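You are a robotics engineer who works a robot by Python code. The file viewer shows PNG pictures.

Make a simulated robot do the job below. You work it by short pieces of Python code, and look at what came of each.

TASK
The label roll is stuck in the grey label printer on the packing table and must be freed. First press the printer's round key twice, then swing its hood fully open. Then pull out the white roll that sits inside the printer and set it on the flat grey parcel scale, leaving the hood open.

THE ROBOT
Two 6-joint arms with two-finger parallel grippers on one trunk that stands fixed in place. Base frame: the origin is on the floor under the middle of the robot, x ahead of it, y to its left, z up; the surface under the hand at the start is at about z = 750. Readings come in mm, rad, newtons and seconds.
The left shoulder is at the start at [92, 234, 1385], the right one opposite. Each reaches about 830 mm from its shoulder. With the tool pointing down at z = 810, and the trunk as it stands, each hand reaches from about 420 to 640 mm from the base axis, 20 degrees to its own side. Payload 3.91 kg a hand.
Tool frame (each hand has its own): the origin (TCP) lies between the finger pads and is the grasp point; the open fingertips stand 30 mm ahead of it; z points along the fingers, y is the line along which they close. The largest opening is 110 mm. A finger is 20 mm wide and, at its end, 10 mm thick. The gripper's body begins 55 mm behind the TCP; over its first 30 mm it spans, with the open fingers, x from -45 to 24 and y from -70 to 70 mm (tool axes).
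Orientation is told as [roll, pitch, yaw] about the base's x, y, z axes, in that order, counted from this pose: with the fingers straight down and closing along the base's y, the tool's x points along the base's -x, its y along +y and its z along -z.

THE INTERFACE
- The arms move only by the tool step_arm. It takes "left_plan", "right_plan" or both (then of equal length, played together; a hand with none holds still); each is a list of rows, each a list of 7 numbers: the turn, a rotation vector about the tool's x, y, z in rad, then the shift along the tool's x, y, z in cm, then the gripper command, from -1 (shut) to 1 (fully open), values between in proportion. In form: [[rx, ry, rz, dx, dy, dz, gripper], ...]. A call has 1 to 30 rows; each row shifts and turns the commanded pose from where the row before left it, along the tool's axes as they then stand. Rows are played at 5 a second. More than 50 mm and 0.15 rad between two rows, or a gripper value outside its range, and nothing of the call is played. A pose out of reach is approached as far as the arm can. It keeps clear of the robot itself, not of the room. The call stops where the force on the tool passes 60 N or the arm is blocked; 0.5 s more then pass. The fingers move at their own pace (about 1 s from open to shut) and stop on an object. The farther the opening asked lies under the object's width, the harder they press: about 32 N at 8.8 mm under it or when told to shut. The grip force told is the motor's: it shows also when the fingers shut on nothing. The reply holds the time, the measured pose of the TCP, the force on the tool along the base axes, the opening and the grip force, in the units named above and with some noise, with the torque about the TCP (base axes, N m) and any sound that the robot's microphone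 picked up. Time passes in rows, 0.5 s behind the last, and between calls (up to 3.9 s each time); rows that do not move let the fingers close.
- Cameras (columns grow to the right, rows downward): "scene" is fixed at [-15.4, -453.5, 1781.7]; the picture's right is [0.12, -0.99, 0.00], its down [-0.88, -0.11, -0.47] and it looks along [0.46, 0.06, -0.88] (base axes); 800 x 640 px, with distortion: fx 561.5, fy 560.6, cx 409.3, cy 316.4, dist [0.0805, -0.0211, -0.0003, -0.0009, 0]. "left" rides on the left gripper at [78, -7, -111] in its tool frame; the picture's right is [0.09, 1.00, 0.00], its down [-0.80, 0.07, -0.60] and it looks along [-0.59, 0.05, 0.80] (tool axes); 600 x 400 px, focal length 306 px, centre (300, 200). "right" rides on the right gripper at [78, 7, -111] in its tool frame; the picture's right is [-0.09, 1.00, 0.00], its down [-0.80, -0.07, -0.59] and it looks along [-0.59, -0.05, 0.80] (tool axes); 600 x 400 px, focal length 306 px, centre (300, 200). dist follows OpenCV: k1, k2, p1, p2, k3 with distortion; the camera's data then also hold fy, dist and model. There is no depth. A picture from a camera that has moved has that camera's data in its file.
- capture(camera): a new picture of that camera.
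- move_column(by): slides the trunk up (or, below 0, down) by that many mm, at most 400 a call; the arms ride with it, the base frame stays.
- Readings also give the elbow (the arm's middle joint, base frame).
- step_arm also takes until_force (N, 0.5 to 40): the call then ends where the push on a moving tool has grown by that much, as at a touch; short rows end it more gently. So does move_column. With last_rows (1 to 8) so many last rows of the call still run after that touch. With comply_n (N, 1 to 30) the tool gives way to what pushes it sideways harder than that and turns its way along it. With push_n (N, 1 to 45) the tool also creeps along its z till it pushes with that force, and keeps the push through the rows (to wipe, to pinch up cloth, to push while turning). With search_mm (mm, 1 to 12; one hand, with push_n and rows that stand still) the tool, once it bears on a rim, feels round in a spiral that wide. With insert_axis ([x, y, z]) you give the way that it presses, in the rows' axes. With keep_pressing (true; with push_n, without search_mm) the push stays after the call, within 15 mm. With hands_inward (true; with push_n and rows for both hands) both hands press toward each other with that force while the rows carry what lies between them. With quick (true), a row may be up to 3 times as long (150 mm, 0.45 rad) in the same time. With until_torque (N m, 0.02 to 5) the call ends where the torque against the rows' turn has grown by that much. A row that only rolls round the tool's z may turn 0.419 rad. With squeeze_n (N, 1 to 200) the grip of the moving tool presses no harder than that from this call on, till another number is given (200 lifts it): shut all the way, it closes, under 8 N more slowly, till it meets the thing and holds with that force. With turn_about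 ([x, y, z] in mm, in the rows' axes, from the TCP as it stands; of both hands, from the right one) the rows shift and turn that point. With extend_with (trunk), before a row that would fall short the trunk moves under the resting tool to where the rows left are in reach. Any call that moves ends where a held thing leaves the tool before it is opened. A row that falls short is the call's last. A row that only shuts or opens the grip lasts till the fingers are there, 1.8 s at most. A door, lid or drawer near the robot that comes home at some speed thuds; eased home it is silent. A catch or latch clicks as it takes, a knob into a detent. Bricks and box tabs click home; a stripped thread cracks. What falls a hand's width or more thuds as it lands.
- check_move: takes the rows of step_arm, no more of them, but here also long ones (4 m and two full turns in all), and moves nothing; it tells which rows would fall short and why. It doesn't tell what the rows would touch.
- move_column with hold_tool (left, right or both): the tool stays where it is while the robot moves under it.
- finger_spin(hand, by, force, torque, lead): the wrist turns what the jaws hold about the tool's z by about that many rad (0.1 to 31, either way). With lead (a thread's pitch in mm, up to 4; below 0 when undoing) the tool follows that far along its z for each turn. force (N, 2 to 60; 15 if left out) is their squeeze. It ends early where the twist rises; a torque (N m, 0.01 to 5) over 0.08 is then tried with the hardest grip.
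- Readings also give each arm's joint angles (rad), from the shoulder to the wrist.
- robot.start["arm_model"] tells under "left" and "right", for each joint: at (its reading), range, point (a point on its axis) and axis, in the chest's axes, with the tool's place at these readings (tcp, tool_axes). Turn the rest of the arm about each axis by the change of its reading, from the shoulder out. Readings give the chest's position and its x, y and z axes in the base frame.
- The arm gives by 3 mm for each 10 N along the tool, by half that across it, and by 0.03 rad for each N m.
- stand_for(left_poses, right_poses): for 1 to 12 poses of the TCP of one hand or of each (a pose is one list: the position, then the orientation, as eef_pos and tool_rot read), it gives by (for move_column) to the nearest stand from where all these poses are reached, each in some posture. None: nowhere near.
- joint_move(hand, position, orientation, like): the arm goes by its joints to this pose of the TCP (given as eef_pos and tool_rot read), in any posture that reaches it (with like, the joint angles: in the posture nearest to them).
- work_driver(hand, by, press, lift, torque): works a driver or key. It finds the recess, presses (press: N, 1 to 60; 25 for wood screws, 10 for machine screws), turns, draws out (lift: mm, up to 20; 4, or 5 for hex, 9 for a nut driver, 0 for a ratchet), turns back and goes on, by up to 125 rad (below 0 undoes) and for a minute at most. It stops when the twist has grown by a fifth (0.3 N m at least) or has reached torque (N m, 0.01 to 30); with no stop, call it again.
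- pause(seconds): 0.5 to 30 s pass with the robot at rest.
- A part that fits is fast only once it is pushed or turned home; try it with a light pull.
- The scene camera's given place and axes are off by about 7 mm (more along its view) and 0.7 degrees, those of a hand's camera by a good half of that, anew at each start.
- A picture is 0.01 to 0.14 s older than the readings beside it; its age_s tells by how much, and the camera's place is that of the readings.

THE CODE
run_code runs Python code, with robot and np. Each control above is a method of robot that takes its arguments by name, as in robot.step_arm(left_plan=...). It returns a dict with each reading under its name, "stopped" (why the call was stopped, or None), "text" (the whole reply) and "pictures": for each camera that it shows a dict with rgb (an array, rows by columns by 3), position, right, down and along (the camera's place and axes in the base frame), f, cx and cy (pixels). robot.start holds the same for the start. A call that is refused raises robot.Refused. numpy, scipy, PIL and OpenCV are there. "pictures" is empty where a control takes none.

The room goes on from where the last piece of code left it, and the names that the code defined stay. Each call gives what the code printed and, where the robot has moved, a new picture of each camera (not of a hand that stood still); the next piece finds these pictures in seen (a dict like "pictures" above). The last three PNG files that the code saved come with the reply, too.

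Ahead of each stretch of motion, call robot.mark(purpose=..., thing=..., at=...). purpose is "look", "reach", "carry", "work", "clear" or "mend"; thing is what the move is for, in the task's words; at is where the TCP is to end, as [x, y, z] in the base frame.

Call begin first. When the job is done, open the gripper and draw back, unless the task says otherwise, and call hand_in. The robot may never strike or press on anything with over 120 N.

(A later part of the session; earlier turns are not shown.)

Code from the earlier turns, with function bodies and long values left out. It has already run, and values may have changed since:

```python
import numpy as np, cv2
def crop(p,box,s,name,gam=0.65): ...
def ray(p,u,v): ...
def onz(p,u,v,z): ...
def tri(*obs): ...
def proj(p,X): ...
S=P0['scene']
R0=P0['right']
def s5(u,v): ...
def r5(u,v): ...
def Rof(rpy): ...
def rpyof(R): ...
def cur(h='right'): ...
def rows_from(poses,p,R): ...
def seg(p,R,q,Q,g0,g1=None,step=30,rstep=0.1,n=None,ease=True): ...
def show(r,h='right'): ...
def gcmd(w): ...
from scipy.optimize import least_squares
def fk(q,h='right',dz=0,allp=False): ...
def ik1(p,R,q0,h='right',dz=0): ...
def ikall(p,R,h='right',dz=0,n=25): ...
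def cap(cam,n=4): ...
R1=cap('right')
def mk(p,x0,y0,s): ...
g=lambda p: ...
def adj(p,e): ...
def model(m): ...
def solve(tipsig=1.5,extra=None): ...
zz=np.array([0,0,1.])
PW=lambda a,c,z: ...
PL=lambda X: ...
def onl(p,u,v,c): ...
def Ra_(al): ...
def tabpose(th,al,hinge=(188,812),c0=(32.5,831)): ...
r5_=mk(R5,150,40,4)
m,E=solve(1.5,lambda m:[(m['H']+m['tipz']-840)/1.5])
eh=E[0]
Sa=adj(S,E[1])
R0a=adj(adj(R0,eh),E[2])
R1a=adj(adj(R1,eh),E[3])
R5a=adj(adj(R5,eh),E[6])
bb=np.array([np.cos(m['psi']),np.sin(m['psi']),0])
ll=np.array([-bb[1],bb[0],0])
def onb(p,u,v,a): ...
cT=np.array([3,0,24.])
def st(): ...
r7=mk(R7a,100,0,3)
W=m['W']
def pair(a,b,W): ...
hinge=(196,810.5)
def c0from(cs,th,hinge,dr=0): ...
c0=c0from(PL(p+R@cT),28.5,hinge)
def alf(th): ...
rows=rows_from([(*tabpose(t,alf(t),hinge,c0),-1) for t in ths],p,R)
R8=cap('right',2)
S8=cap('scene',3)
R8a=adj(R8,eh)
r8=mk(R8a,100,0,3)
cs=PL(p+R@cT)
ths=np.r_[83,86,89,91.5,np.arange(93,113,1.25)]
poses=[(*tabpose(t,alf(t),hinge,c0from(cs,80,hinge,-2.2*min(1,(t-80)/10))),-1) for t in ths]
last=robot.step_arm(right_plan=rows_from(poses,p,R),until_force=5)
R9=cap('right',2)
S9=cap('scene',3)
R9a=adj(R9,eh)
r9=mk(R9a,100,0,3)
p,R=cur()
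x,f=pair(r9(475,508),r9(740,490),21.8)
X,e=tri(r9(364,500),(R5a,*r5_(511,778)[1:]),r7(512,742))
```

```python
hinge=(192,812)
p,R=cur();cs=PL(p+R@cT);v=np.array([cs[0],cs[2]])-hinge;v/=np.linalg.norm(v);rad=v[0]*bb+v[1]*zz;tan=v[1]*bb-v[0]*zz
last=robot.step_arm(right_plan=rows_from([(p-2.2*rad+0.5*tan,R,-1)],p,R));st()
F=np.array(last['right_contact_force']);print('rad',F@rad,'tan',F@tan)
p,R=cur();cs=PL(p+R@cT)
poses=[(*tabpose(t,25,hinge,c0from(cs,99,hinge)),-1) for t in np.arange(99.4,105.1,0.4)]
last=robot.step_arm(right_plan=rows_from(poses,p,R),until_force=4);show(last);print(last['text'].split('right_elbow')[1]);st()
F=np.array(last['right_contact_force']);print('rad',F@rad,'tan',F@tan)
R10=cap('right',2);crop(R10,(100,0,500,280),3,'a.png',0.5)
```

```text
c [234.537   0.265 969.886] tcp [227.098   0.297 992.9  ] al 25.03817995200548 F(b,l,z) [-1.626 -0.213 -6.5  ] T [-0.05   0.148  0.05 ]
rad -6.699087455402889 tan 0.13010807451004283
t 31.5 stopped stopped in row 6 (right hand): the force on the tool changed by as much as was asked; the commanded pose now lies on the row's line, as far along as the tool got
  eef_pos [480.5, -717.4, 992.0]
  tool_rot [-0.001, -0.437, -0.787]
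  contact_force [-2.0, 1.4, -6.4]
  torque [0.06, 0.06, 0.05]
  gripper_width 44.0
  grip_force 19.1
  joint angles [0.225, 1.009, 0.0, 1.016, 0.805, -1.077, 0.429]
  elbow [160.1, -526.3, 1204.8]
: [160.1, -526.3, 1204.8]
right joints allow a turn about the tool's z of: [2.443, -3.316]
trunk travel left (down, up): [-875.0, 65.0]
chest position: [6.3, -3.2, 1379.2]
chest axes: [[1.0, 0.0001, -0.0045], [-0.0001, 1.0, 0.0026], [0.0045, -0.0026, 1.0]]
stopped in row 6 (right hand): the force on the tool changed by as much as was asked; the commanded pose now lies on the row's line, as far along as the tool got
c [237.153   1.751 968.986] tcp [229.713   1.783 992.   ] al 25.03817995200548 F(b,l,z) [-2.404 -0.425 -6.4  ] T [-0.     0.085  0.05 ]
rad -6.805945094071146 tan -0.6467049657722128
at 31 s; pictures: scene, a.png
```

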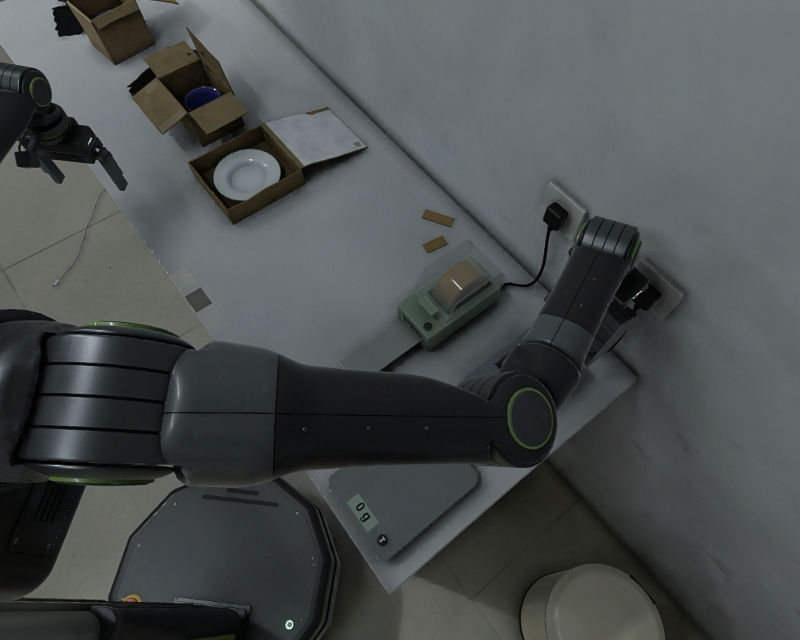

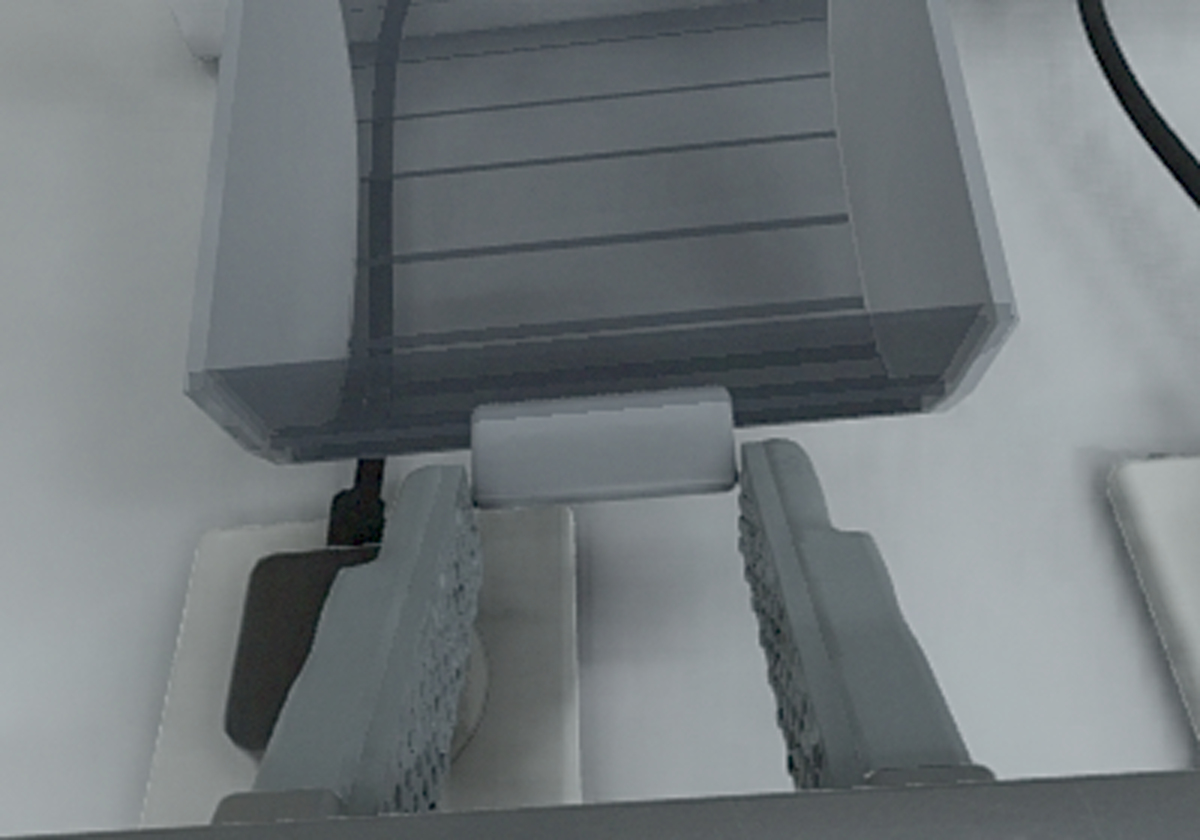

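```python
# roll: tangent lines to its silhouette in the (b,z) plane
obs=[(R5a,*r5_(626,519)[1:]),r7(610,349),(R0a,*r5(440,625)[1:]),(Sa,*s5(663,300)[1:]),(adj(S8,E[1]),*mk(S8,440,250,4)(280,505)[1:]),(R0a,*r5(570,405)[1:])]
def f(x):
    r=[]
    for pp,u,v in obs:
        o,d=ray(pp,u,v);o=PL(o)[[0,2]];d=np.array([d@bb,d[2]]);d/=np.linalg.norm(d);w=x[:2]-o
        r.append(abs(w[0]*d[1]-w[1]*d[0])-x[2])
    return r
s=least_squares(f,[115,805,43]);print('roll',s.x,s.fun);rb=s.x[0]
p,R=cur()
robot.mark(purpose='clear',thing="the printer's hood",at=PW(200,0,1015).round(1).tolist())
last=robot.step_arm(right_plan=[[0,0,0,0,0,0,gcmd(51)]]);st();print(last['right_gripper_width'])
p,R=cur();a=PL(p)
def bez(P,t):
    P=[np.array(x,float) for x in P]
    while len(P)>1: P=[(1-t)*x+t*y for x,y in zip(P,P[1:])]
    return P[0]
ez=lambda t:0.35*t+0.65*(0.5-0.5*np.cos(np.pi*t))
n=13
poses=[(PW(*bez([a,a+[-22,0,50],[rb,0,1030],[rb,0,925]],ez(i/n))),Ra_(25*(1-ez(max(0,(i-2)/(n-2))))),gcmd(np.interp(i,[3,8],[51,102]))) for i in range(1,n+1)]
print(np.array([PL(x[0]) for x in poses]).round())
rows=rows_from(poses,p,R);print(robot.check_move(right_plan=rows)['text'])
robot.mark(purpose='reach',thing="the white label roll",at=PW(rb,0,845).round(1).tolist())
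last=robot.step_arm(right_plan=rows);show(last);print(last['text'].split('right_elbow')[1]);st()
R11=cap('right',3);crop(R11,(150,0,450,280),4,'a.png',0.5)
S11=cap('scene',3);crop(S11,(440,230,700,470),4,'b.png')
```

```text
roll [121.782 807.647  42.686] [-0.537  0.224 -0.707  0.87   4.114 -3.963]
c [236.071   0.626 968.556] tcp [228.724   0.651 991.6  ] al 24.809063428936504 F(b,l,z) [ 0.    -0.141  0.6  ] T [ 0.    -0.028  0.01 ]
52.5
[[ 226.    1.  997.]
 [ 221.    1. 1004.]
 [ 214.    1. 1011.]
 [ 203.    1. 1017.]
 [ 190.    0. 1020.]
 [ 175.    0. 1019.]
 [ 160.    0. 1013.]
 [ 146.    0. 1002.]
 [ 135.    0.  986.]
 [ 128.    0.  969.]
 [ 124.    0.  951.]
 [ 122.    0.  936.]
 [ 122.    0.  925.]]
every row is in reach
t 36.5 stopped None
  eef_pos [403.0, -642.9, 923.0]
  tool_rot [0.001, 0.004, -0.785]
  contact_force [0.6, 0.6, 1.3]
  torque [0.0, 0.01, -0.01]
  gripper_width 101.7
  grip_force 0.1
  joint angles [0.154, 0.935, 0.0, 1.025, 0.946, -1.391, 0.384]
  elbow [142.4, -516.0, 1178.9]
: [142.4, -516.0, 1178.9]
right joints allow a turn about the tool's z of: [2.618, -3.316]
trunk travel left (down, up): [-875.0, 65.0]
chest position: [6.7, -2.4, 1380.9]
chest axes: [[1.0, 0.0, -0.0044], [0.0, 1.0, 0.0019], [0.0044, -0.0019, 1.0]]
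c [119.138  -0.363 899.012] tcp [122.234  -0.385 923.   ] al -0.22923065212558025 F(b,l,z) [-0.     0.849  1.3  ] T [-0.007  0.007 -0.01 ]
at 36 s; pictures: scene, right, a.png, b.png
```

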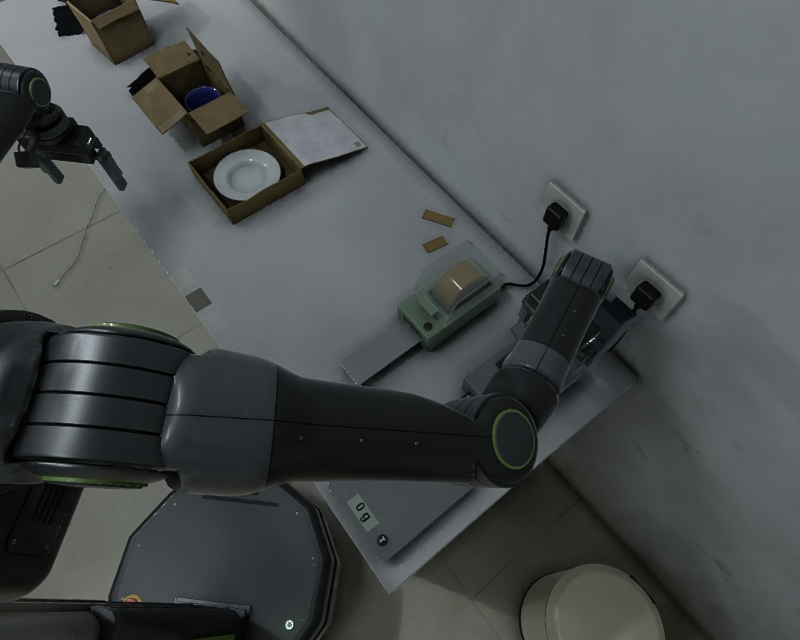

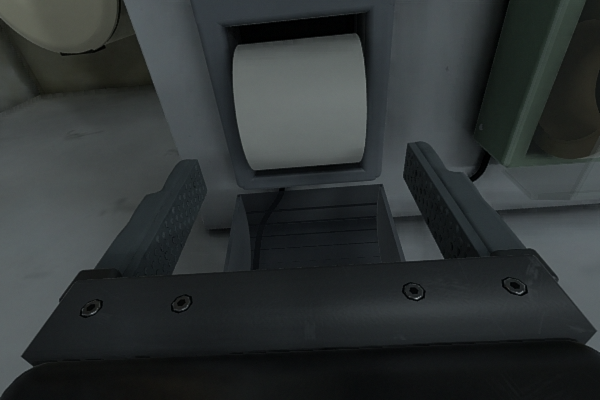

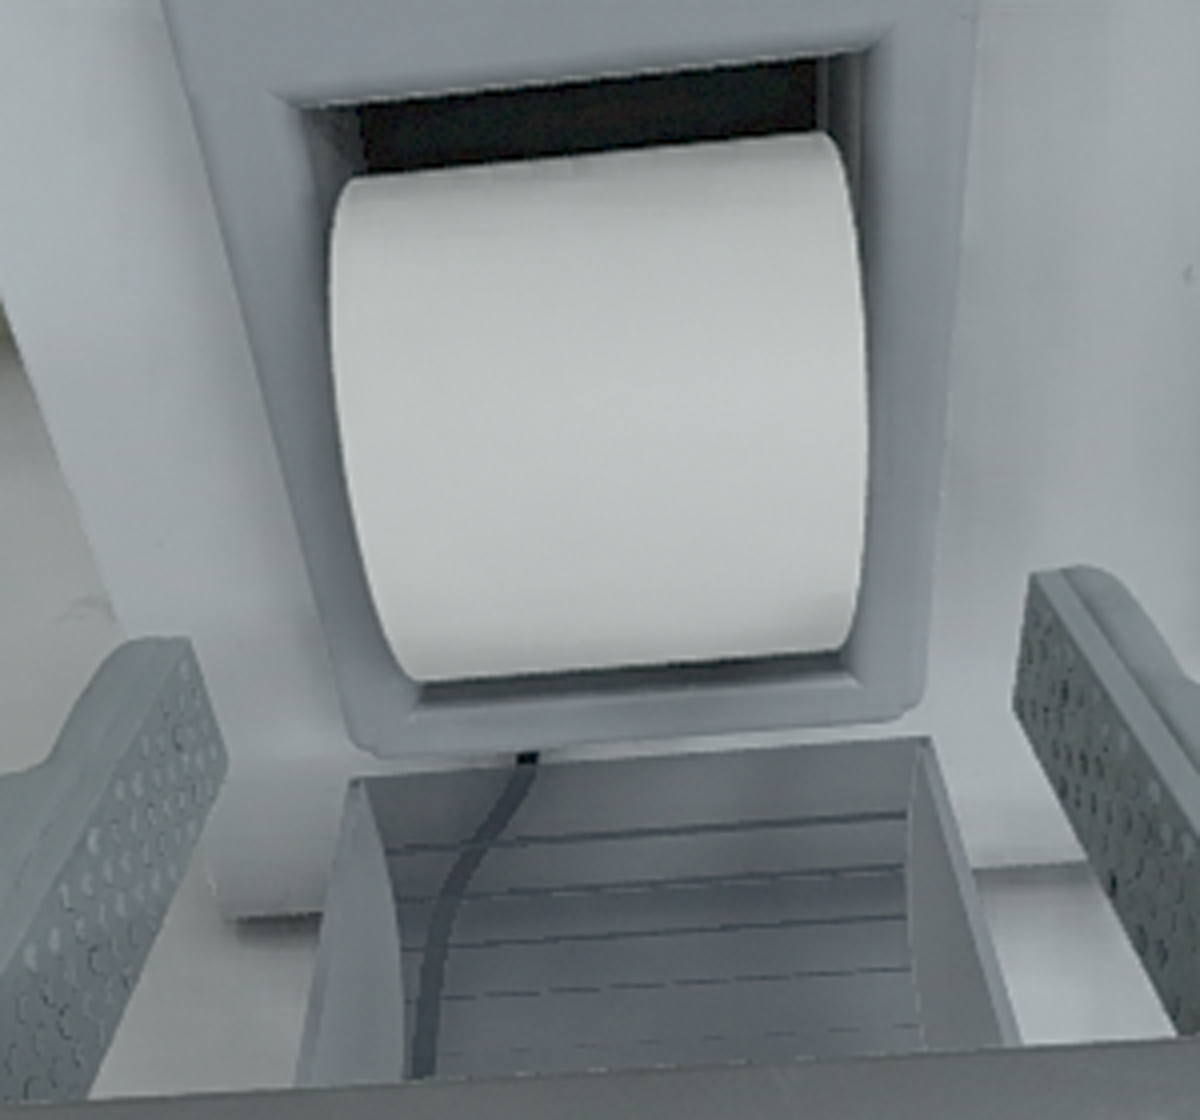

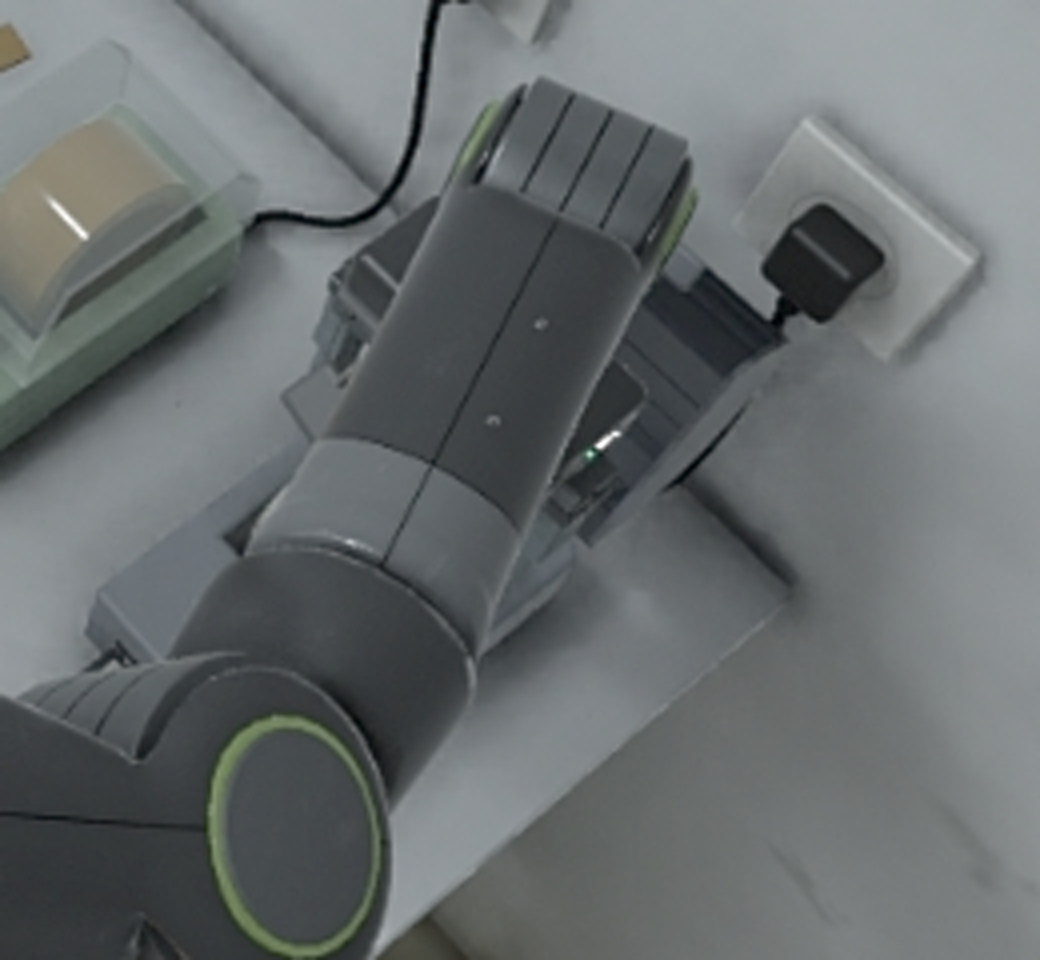

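```python
R11a=adj(R11,eh);r11=mk(R11a,150,0,4)
obs=obs[:4]+[r11(590,153),r11(630,665)]
s=least_squares(f,[115,805,43]);print('roll',s.x,s.fun);rb,rz,rr=s.x
def oncyl(pp,u,v):
    o,d=ray(pp,u,v);o=PL(o);d=np.array([d@bb,d@ll,d[2]]);w=o[[0,2]]-[rb,rz];e=d[[0,2]]
    A=e@e;B=2*w@e;C=w@w-rr*rr;t=(-B-np.sqrt(max(B*B-4*A*C,0)))/2/A;return o+t*d
for uv in [(331,300),(345,480),(375,610),(862,300),(866,480),(858,590)]: print(oncyl(*r11(*uv)))
print('well',[PL(onz(*r11(*uv),809.4)) for uv in [(298,108),(872,47),(418,705),(858,680)]])
print('hood edge',pair(r11(351,779),r11(931,737),W))
for a,b in [((351,779),(296,1085)),((931,737),(1022,1045))]:
    sg=-1 if a[0]<600 else 1
    A=onl(*r11(*a),sg*W);B=onl(*r11(*b),sg*W);print(A,B,np.degrees(np.arctan2(B[2]-A[2],A[0]-B[0])))
crop(S,(310,390,500,600),5,'a.png',0.6)
crop(R1,(170,0,430,60),5,'b.png',0.5)
crop(R0,(180,0,300,50),8,'c.png',0.5)
```

```text
roll [120.884 805.931  44.152] [-0.357  0.685 -0.436  0.967  0.028 -0.888]
[ 87.99  -38.301 835.382]
[110.483 -38.63  848.84 ]
[132.567 -38.443 848.509]
[ 93.233  39.306 840.352]
[116.587  39.278 849.873]
[136.049  39.284 847.396]
well [array([ 65.7 , -43.34, 809.4 ]), array([ 65.019,  44.837, 809.4  ]), array([174.783, -43.624, 809.4  ]), array([176.316,  47.214, 809.4  ])]
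hood edge (array([191.172, 811.291,   1.345]), array([-0.019, -0.281,  0.019,  0.274]))
[193.157 -61.793 808.088] [206.176 -61.793 882.512] 99.9222388596084
[188.118  61.793 814.578] [199.966  61.793 888.053] 99.16036246718164
at 36 s; pictures: a.png, b.png, c.png
```

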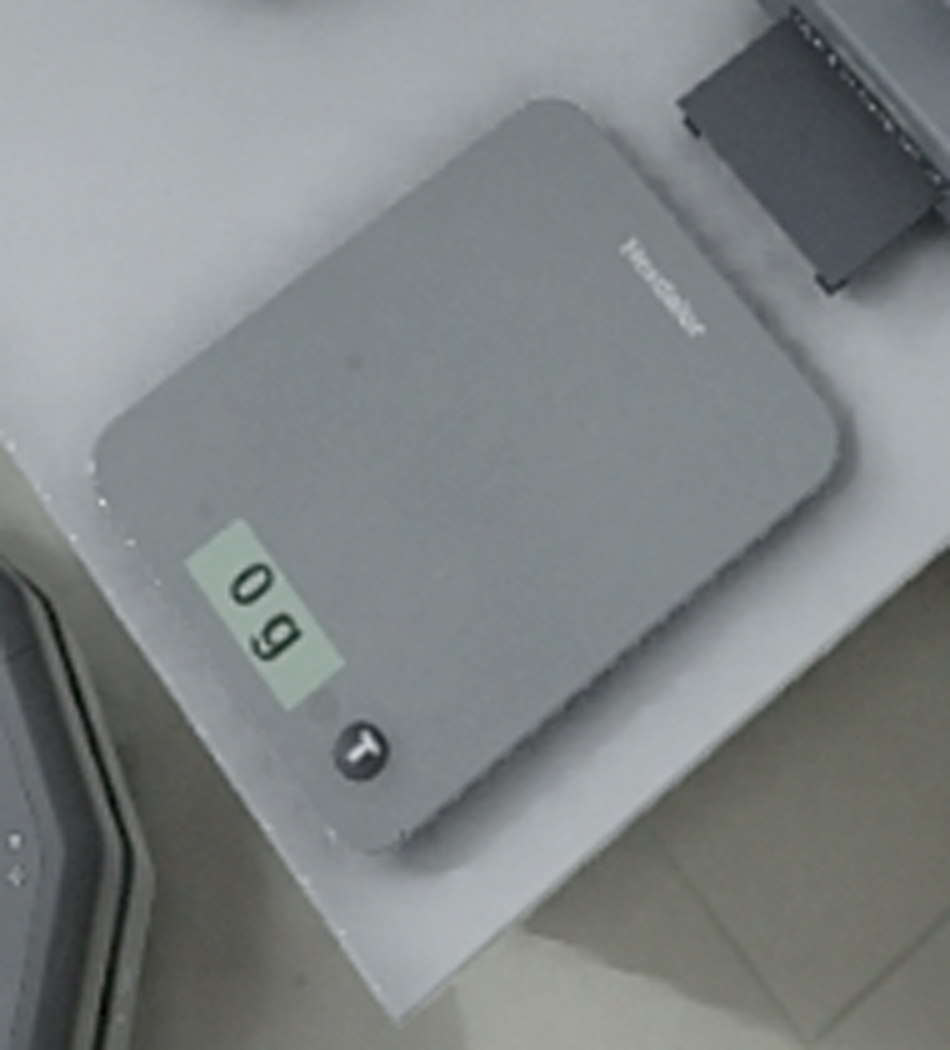

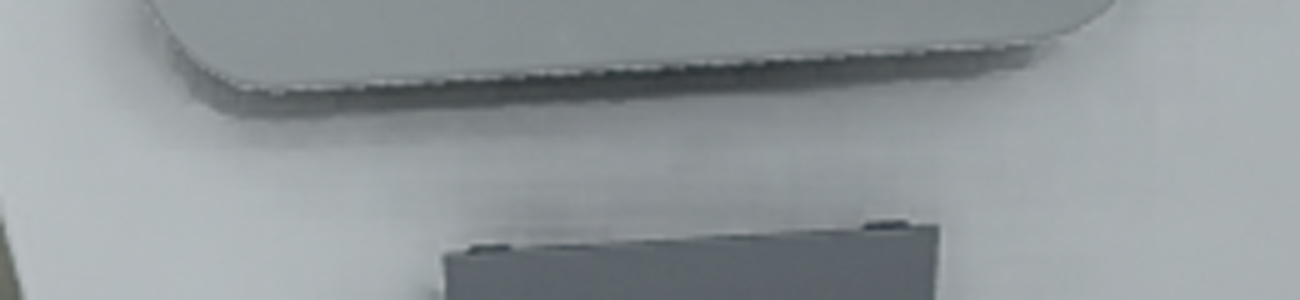

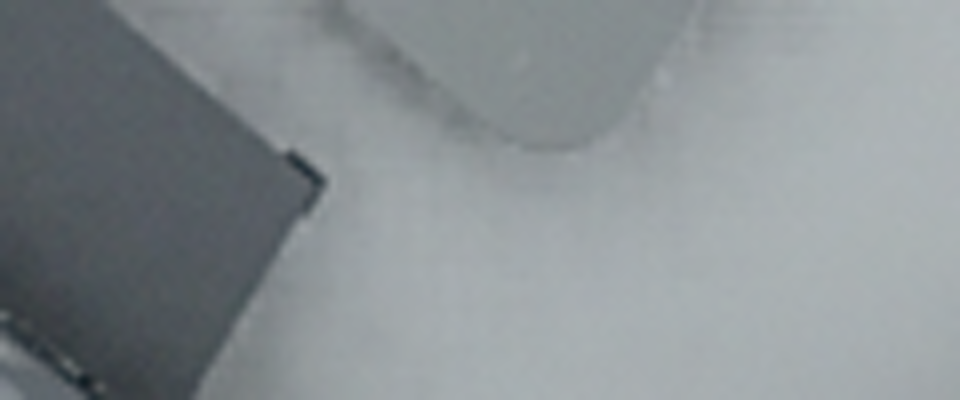

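```python
ss=mk(Sa,310,390,5)
for z in (760,770,780): print(z,PL(onz(*ss(715,260),z)),PL(onz(*mk(R1a,170,0,5)(640,68),z)),'centre',PL(onz(*ss(470,470),z)),[PL(onz(*ss(*uv),z)).round() for uv in [(320,260),(620,655),(215,660),(295,590),(362,750)]])
pr=PW(rb,0.4,843.5);Q=Ra_(0)
p,R=cur()
last=robot.step_arm(right_plan=rows_from(seg(p,R,pr,Q,gcmd(100),gcmd(94),n=7),p,R));st()
p,R=cur()
if np.linalg.norm(last['right_contact_force'])<3 and np.linalg.norm(p-pr)<3.5:
    last=robot.step_arm(right_plan=[[0,0,0,0,0,0,-1]],squeeze_n=30);show(last);st()
R12=cap('right',2);crop(R12,(100,0,500,280),3,'a.png',0.5)
```

```text
760 [-79.19   -5.837 760.   ] [-80.104  -7.91  760.   ] centre [-194.962   -8.7    760.   ] [array([-192.,   84.,  760.]), array([-192.,  -88.,  760.]), array([-301.,   -4.,  760.]), array([-267.,   -3.,  760.]), array([-279.,  -57.,  760.])]
770 [-81.432  -7.401 770.   ] [-81.04  -7.77 770.  ] centre [-196.068  -10.236  770.   ] [array([-193.,   81.,  770.]), array([-193.,  -89.,  770.]), array([-301.,   -5.,  770.]), array([-267.,   -4.,  770.]), array([-279.,  -58.,  770.])]
780 [-83.674  -8.965 780.   ] [-81.976  -7.629 780.   ] centre [-197.174  -11.773  780.   ] [array([-194.,   79.,  780.]), array([-195.,  -90.,  780.]), array([-301.,   -7.,  780.]), array([-268.,   -6.,  780.]), array([-280.,  -60.,  780.])]
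c [118.2     0.108 819.88 ] tcp [121.032   0.11  843.9  ] al 0.4010703181097318 F(b,l,z) [0.565 0.566 0.   ] T [-0.     0.042  0.   ]
t 40.6 stopped None
  eef_pos [403.0, -641.7, 843.4]
  tool_rot [-0.001, -0.003, -0.784]
  contact_force [0.3, -1.7, -0.6]
  torque [-0.04, -0.01, -0.01]
  gripper_width 79.1
  grip_force 32.1
  joint angles [0.274, 0.798, 0.0, 0.674, 0.843, -1.199, 0.204]
  elbow [187.3, -481.4, 1148.1]
c [118.457   0.434 819.391] tcp [121.385   0.464 843.4  ] al 0.17199195926669586 F(b,l,z) [ 1.415 -0.989 -0.6  ] T [-0.021 -0.035 -0.01 ]
at 41 s; pictures: scene, right, a.png
```

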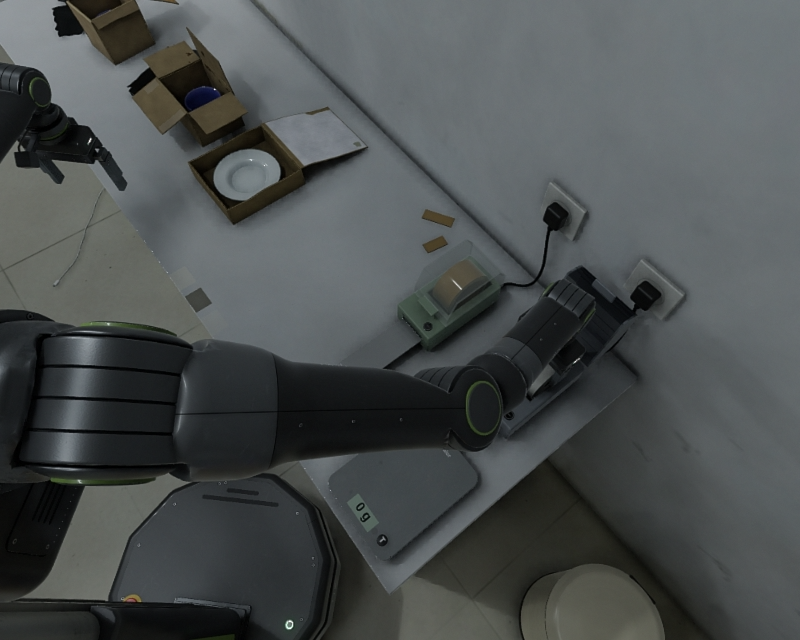

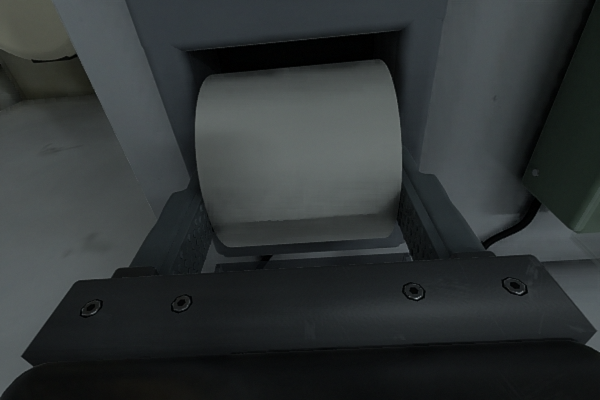

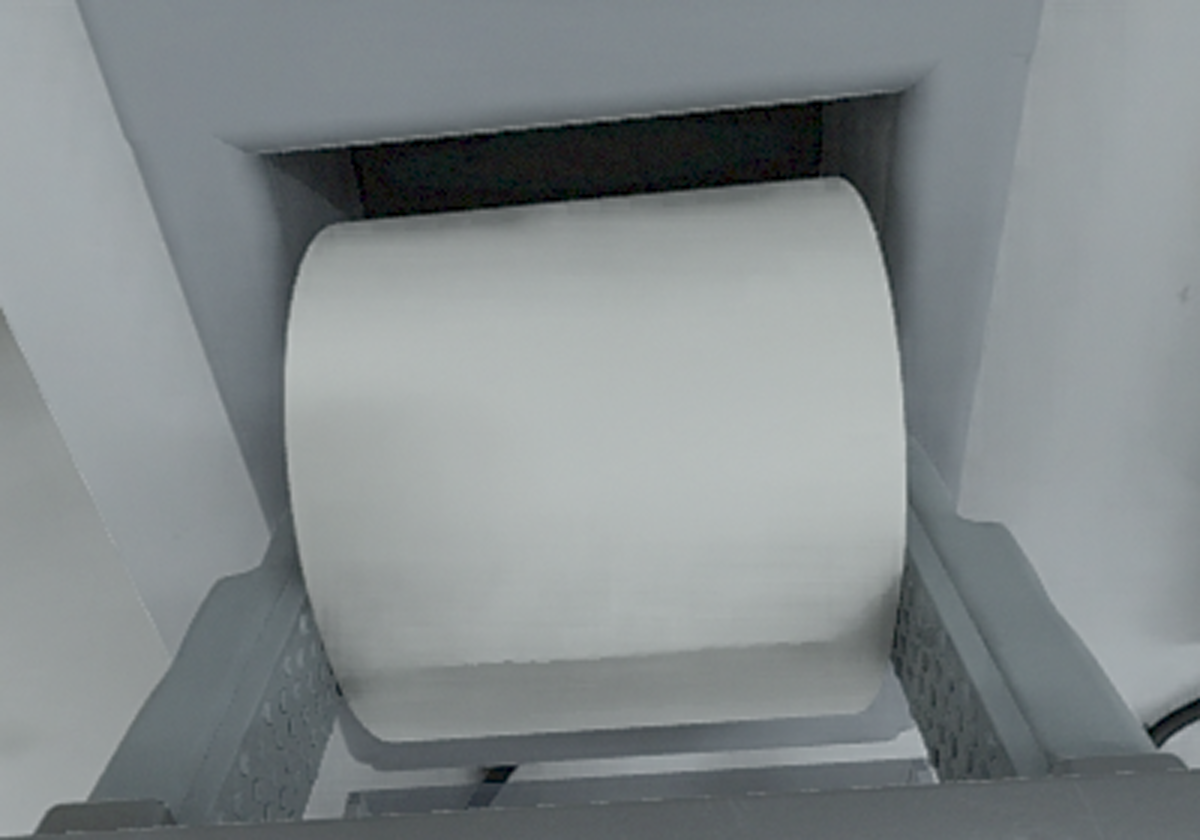

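```python
p,R=cur();pu=p+[0,0,62]
robot.mark(purpose='work',thing="the white label roll (pull it out of the printer)",at=pu.round(1).tolist())
poses=[(p+[0,0,d],R,-1) for d in [2,5,9,13,18,23,28,33,38,43,48,53,58,62]]
last=robot.step_arm(right_plan=rows_from(poses,p,R),until_force=22);show(last);print(last['text'].split('right_elbow')[1]);st()
R13=cap('right',2);crop(R13,(100,0,500,280),3,'a.png',0.5)
S13=cap('scene',3);crop(S13,(440,230,700,470),4,'b.png')
```

```text
t 43.9 stopped None
  eef_pos [403.5, -640.8, 906.9]
  tool_rot [-0.001, -0.001, -0.784]
  contact_force [0.5, 0.0, -2.9]
  torque [0.0, 0.01, 0.0]
  gripper_width 79.1
  grip_force 32.3
  joint angles [0.168, 0.902, 0.0, 0.977, 0.916, -1.358, 0.361]
  elbow [149.0, -509.4, 1171.7]
: [149.0, -509.4, 1171.7]
right joints allow a turn about the tool's z of: [2.618, -3.316]
trunk travel left (down, up): [-875.0, 65.0]
chest position: [6.5, -2.9, 1380.8]
chest axes: [[1.0, 0.0, -0.0043], [0.0, 1.0, 0.0023], [0.0043, -0.0023, 1.0]]
c [118.126   1.424 882.897] tcp [121.102   1.453 906.9  ] al 0.057400592749303044 F(b,l,z) [ 0.353  0.354 -2.9  ] T [-0.007  0.007  0.   ]
at 44 s; pictures: scene, right, a.png, b.png
```

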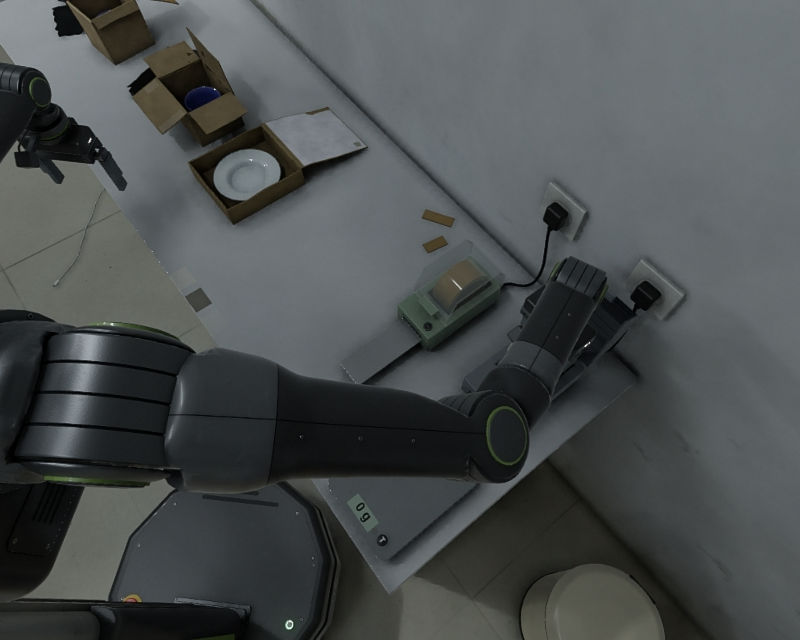

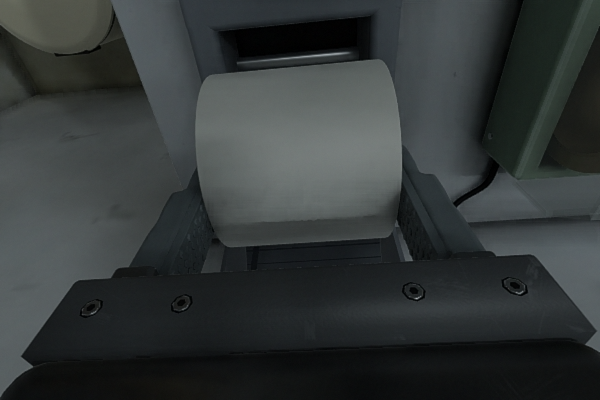

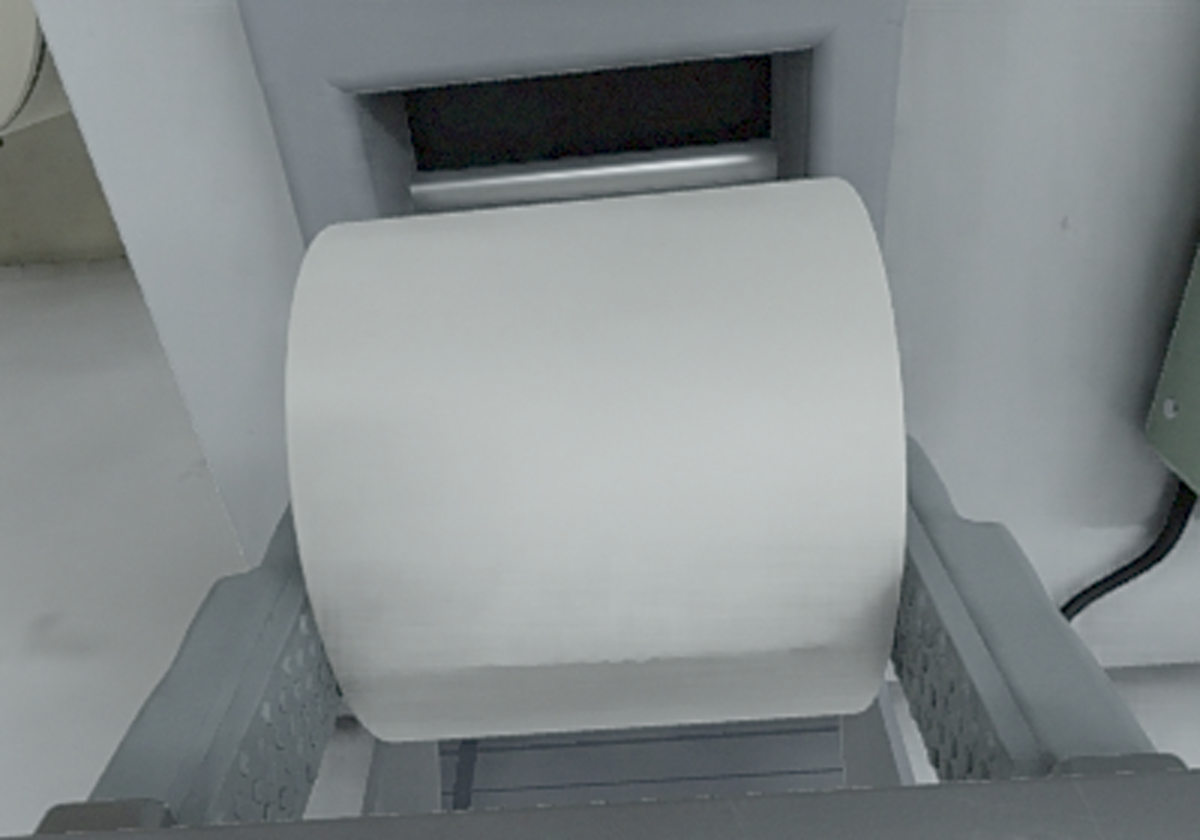

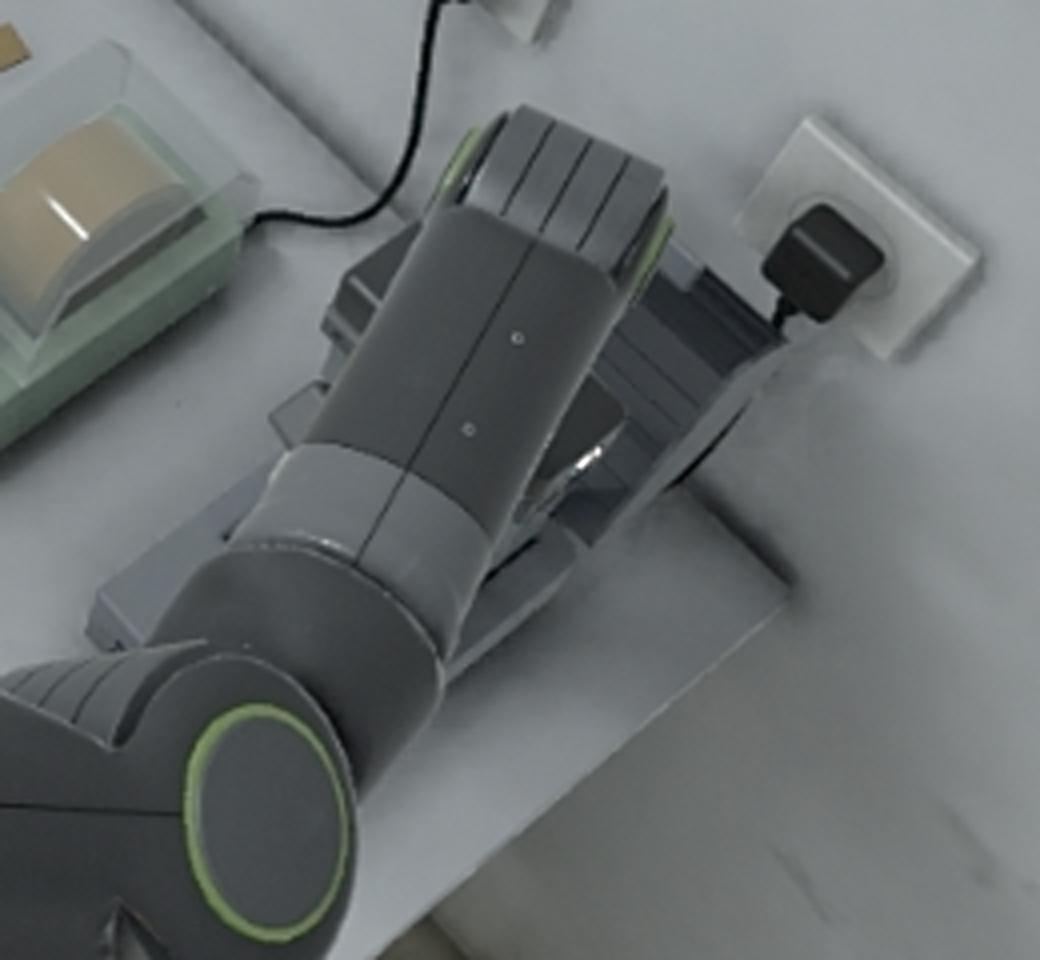

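```python
p,R=cur();a=PL(p);n=16
poses=[(PW(*bez([a,a+[-40,0,40],[-182,-5,965],[-182,-5,870]],ez(i/n))),Q,-1) for i in range(1,n+1)]
print(np.array([PL(x[0]) for x in poses]).round())
rows=rows_from(poses,p,R);t=robot.check_move(right_plan=rows)['text'];print(t)
if 'every row' in t:
    robot.mark(purpose='carry',thing="the white label roll, to the parcel scale",at=PW(-182,-5,850).round(1).tolist())
    last=robot.step_arm(right_plan=rows);show(last);st()
    p,R=cur()
    poses=[(p-[0,0,d],Q,-1) for d in np.arange(2,37,2)]
    last=robot.step_arm(right_plan=rows_from(poses,p,R),until_force=3);show(last);print(last['text'].split('right_elbow')[1]);st()
R14=cap('right',2);crop(R14,(100,0,500,280),3,'a.png',0.5)
S14=cap('scene',3);crop(S14,(300,240,680,600),3,'b.png')
```

```text
[[ 117.    1.  910.]
 [ 110.    1.  915.]
 [  98.    1.  920.]
 [  80.    1.  926.]
 [  55.    0.  932.]
 [  25.   -0.  936.]
 [  -9.   -1.  939.]
 [ -45.   -2.  939.]
 [ -81.   -3.  936.]
 [-113.   -3.  931.]
 [-139.   -4.  922.]
 [-159.   -4.  911.]
 [-171.   -5.  900.]
 [-178.   -5.  888.]
 [-181.   -5.  878.]
 [-182.   -5.  870.]]
every row is in reach
t 48.3 stopped None
  eef_pos [184.9, -431.5, 865.2]
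  tool_rot [-0.001, -0.003, -0.784]
  contact_force [-0.1, 0.0, -3.3]
  torque [-0.02, -0.01, -0.01]
  gripper_width 79.1
  grip_force 31.9
  joint angles [-0.597, 0.679, 0.0, 1.95, 0.618, -1.288, 0.878]
  elbow [-91.1, -442.1, 1151.9]
c [-184.394   -5.283  841.191] tcp [-181.466   -5.254  865.2  ] al 0.17199195926669586 F(b,l,z) [-0.071 -0.071 -3.3  ] T [-0.007 -0.021 -0.01 ]
t 50.9 stopped stopped in row 11 (right hand): the force on the tool changed by as much as was asked; the commanded pose now lies on the row's line, as far along as the tool got
  eef_pos [186.0, -431.5, 849.9]
  tool_rot [0.001, 0.001, -0.793]
  contact_force [-1.0, 0.3, -3.0]
  torque [0.01, -0.04, -0.03]
  gripper_width 79.1
  grip_force 32.0
  joint angles [-0.579, 0.639, 0.0, 1.89, 0.595, -1.267, 0.843]
  elbow [-90.9, -433.9, 1141.5]
: [-90.9, -433.9, 1141.5]
right joints allow a turn about the tool's z of: [2.094, -3.84]
trunk travel left (down, up): [-875.0, 65.0]
chest position: [4.4, -2.0, 1379.4]
chest axes: [[1.0, 0.0, -0.0029], [0.0, 1.0, 0.0015], [0.0029, -0.0015, 1.0]]
stopped in row 11 (right hand): the force on the tool changed by as much as was asked; the commanded pose now lies on the row's line, as far along as the tool got
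c [-183.713   -4.43   825.903] tcp [-180.689   -4.475  849.9  ] al -0.056883558106213046 F(b,l,z) [-0.919 -0.495 -3.   ] T [ 0.035 -0.021 -0.03 ]
at 51 s; pictures: scene, right, a.png, b.png
```

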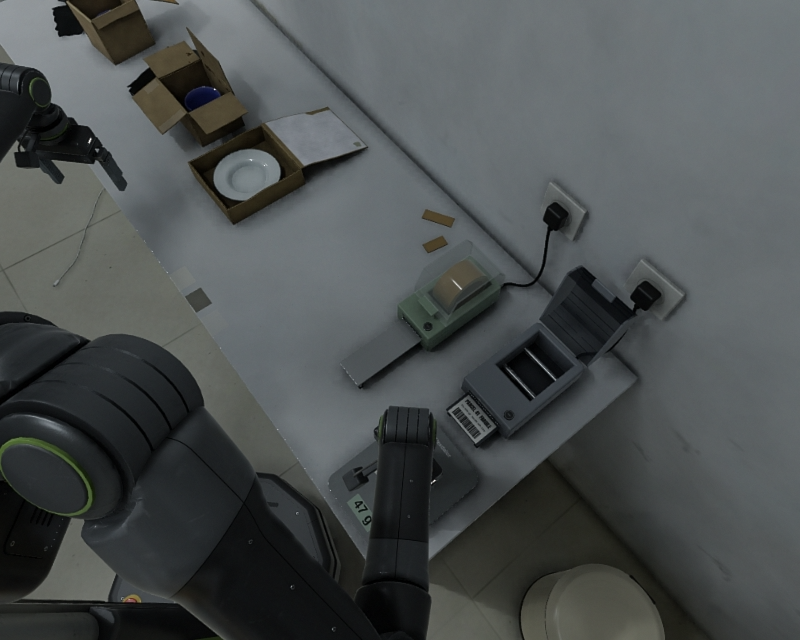

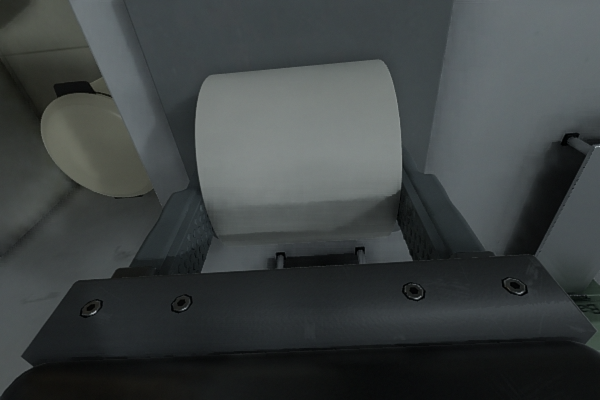

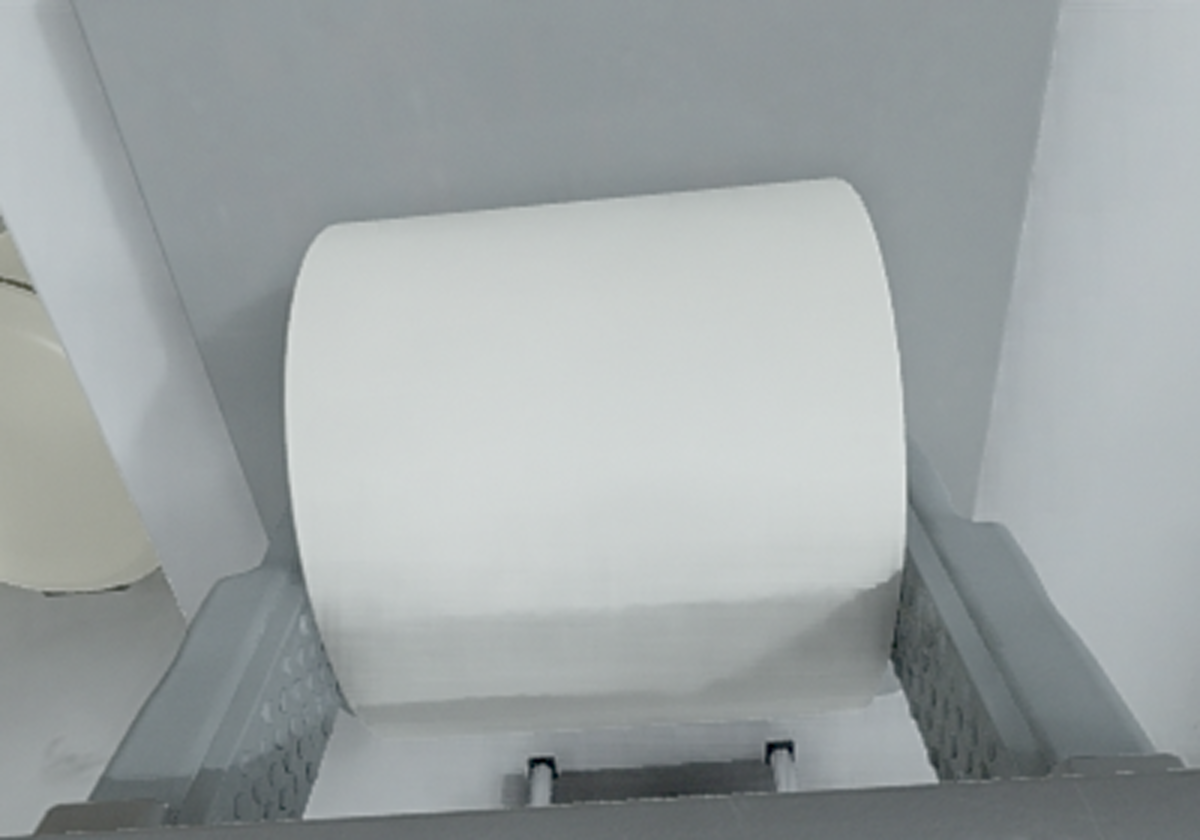

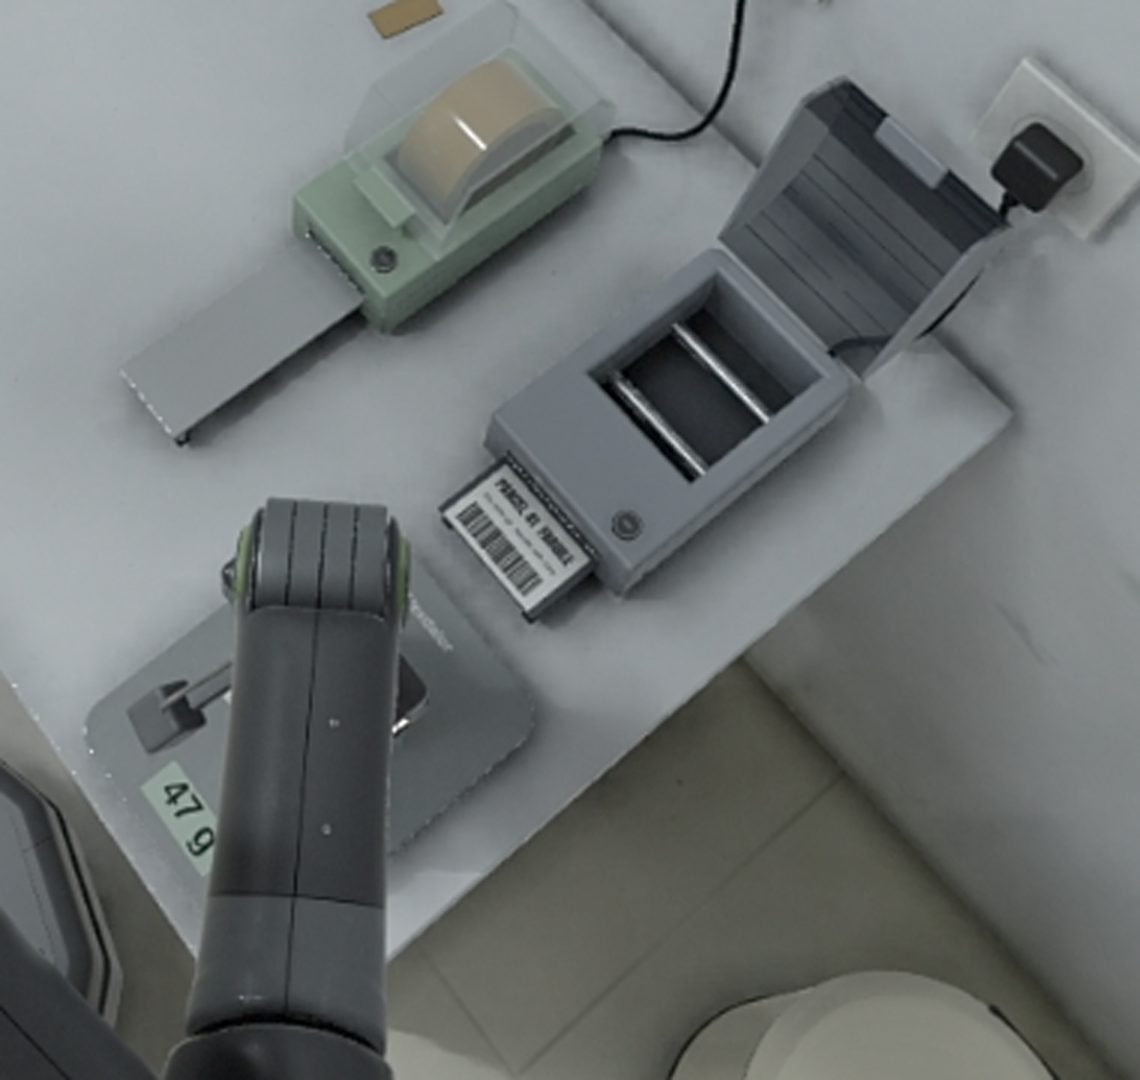

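```python
robot.mark(purpose='clear',thing="the white label roll",at=PW(-181,-5,960).round(1).tolist())
last=robot.step_arm(right_plan=[[0,0,0,0,0,0,gcmd(84)],[0,0,0,0,0,0,gcmd(100)]]);show(last)
Ra1=cap('right',1)
def edge(p):
    c=g(p)[30:110,280:320].mean(1);d=np.diff(c);i=int(np.argmax(d));w=np.clip(d[max(0,i-3):i+4],0,None);return 30+(w@np.arange(max(0,i-3),max(0,i-3)+len(w)))/w.sum()
print(edge(R14),edge(Ra1))
if abs(edge(R14)-edge(Ra1))<5:
    last=robot.pause(seconds=1.0);Ra2=cap('right',1);print(last['time'],edge(Ra2))
    crop(Ra2,(100,0,500,280),3,'a.png',0.5)
```

```text
t 52.1 stopped None
  eef_pos [185.8, -431.0, 850.3]
  tool_rot [0.0, 0.001, -0.793]
  contact_force [-0.3, 0.3, 0.7]
  torque [0.01, -0.02, -0.02]
  gripper_width 100.0
  grip_force 0.1
  joint angles [-0.579, 0.639, 0.0, 1.89, 0.597, -1.269, 0.843]
  elbow [-90.9, -433.9, 1141.5]
65.82514604596338 72.44520240337857
at 52 s; pictures: scene, right
```

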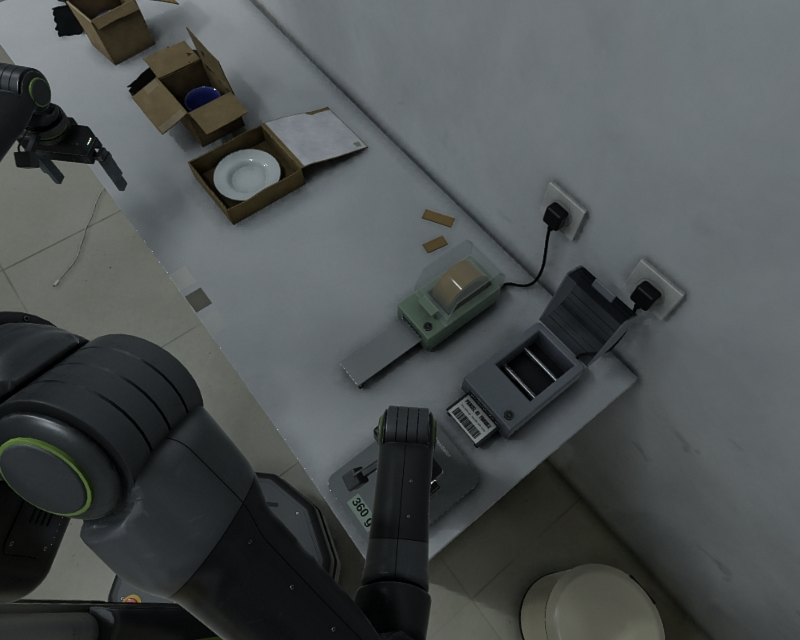

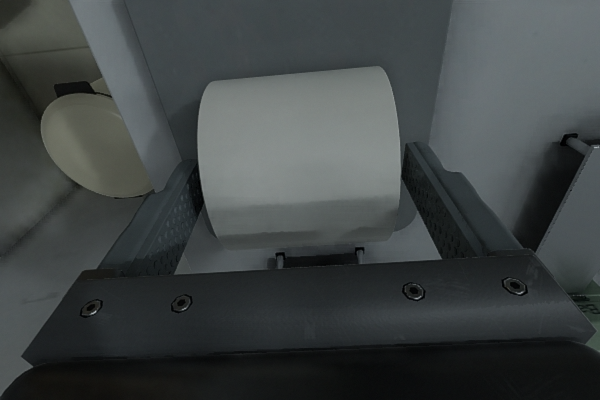

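```python
def edge(p):
    c=g(p)[20:150,280:320].mean(1);d=np.diff(c);i=int(np.argmax(d));w=np.clip(d[max(0,i-3):i+4],0,None);return 20+(w@np.arange(max(0,i-3),max(0,i-3)+len(w)))/w.sum()
for s_ in (0.5,0.5,0.7):
    last=robot.pause(seconds=s_);Ra2=cap('right',1);print(last['time'],edge(Ra2))
```

```text
52.6 72.42278067558945
53.1 72.42669226510733
53.9 72.32030234182542
at 54 s; pictures: scene
```

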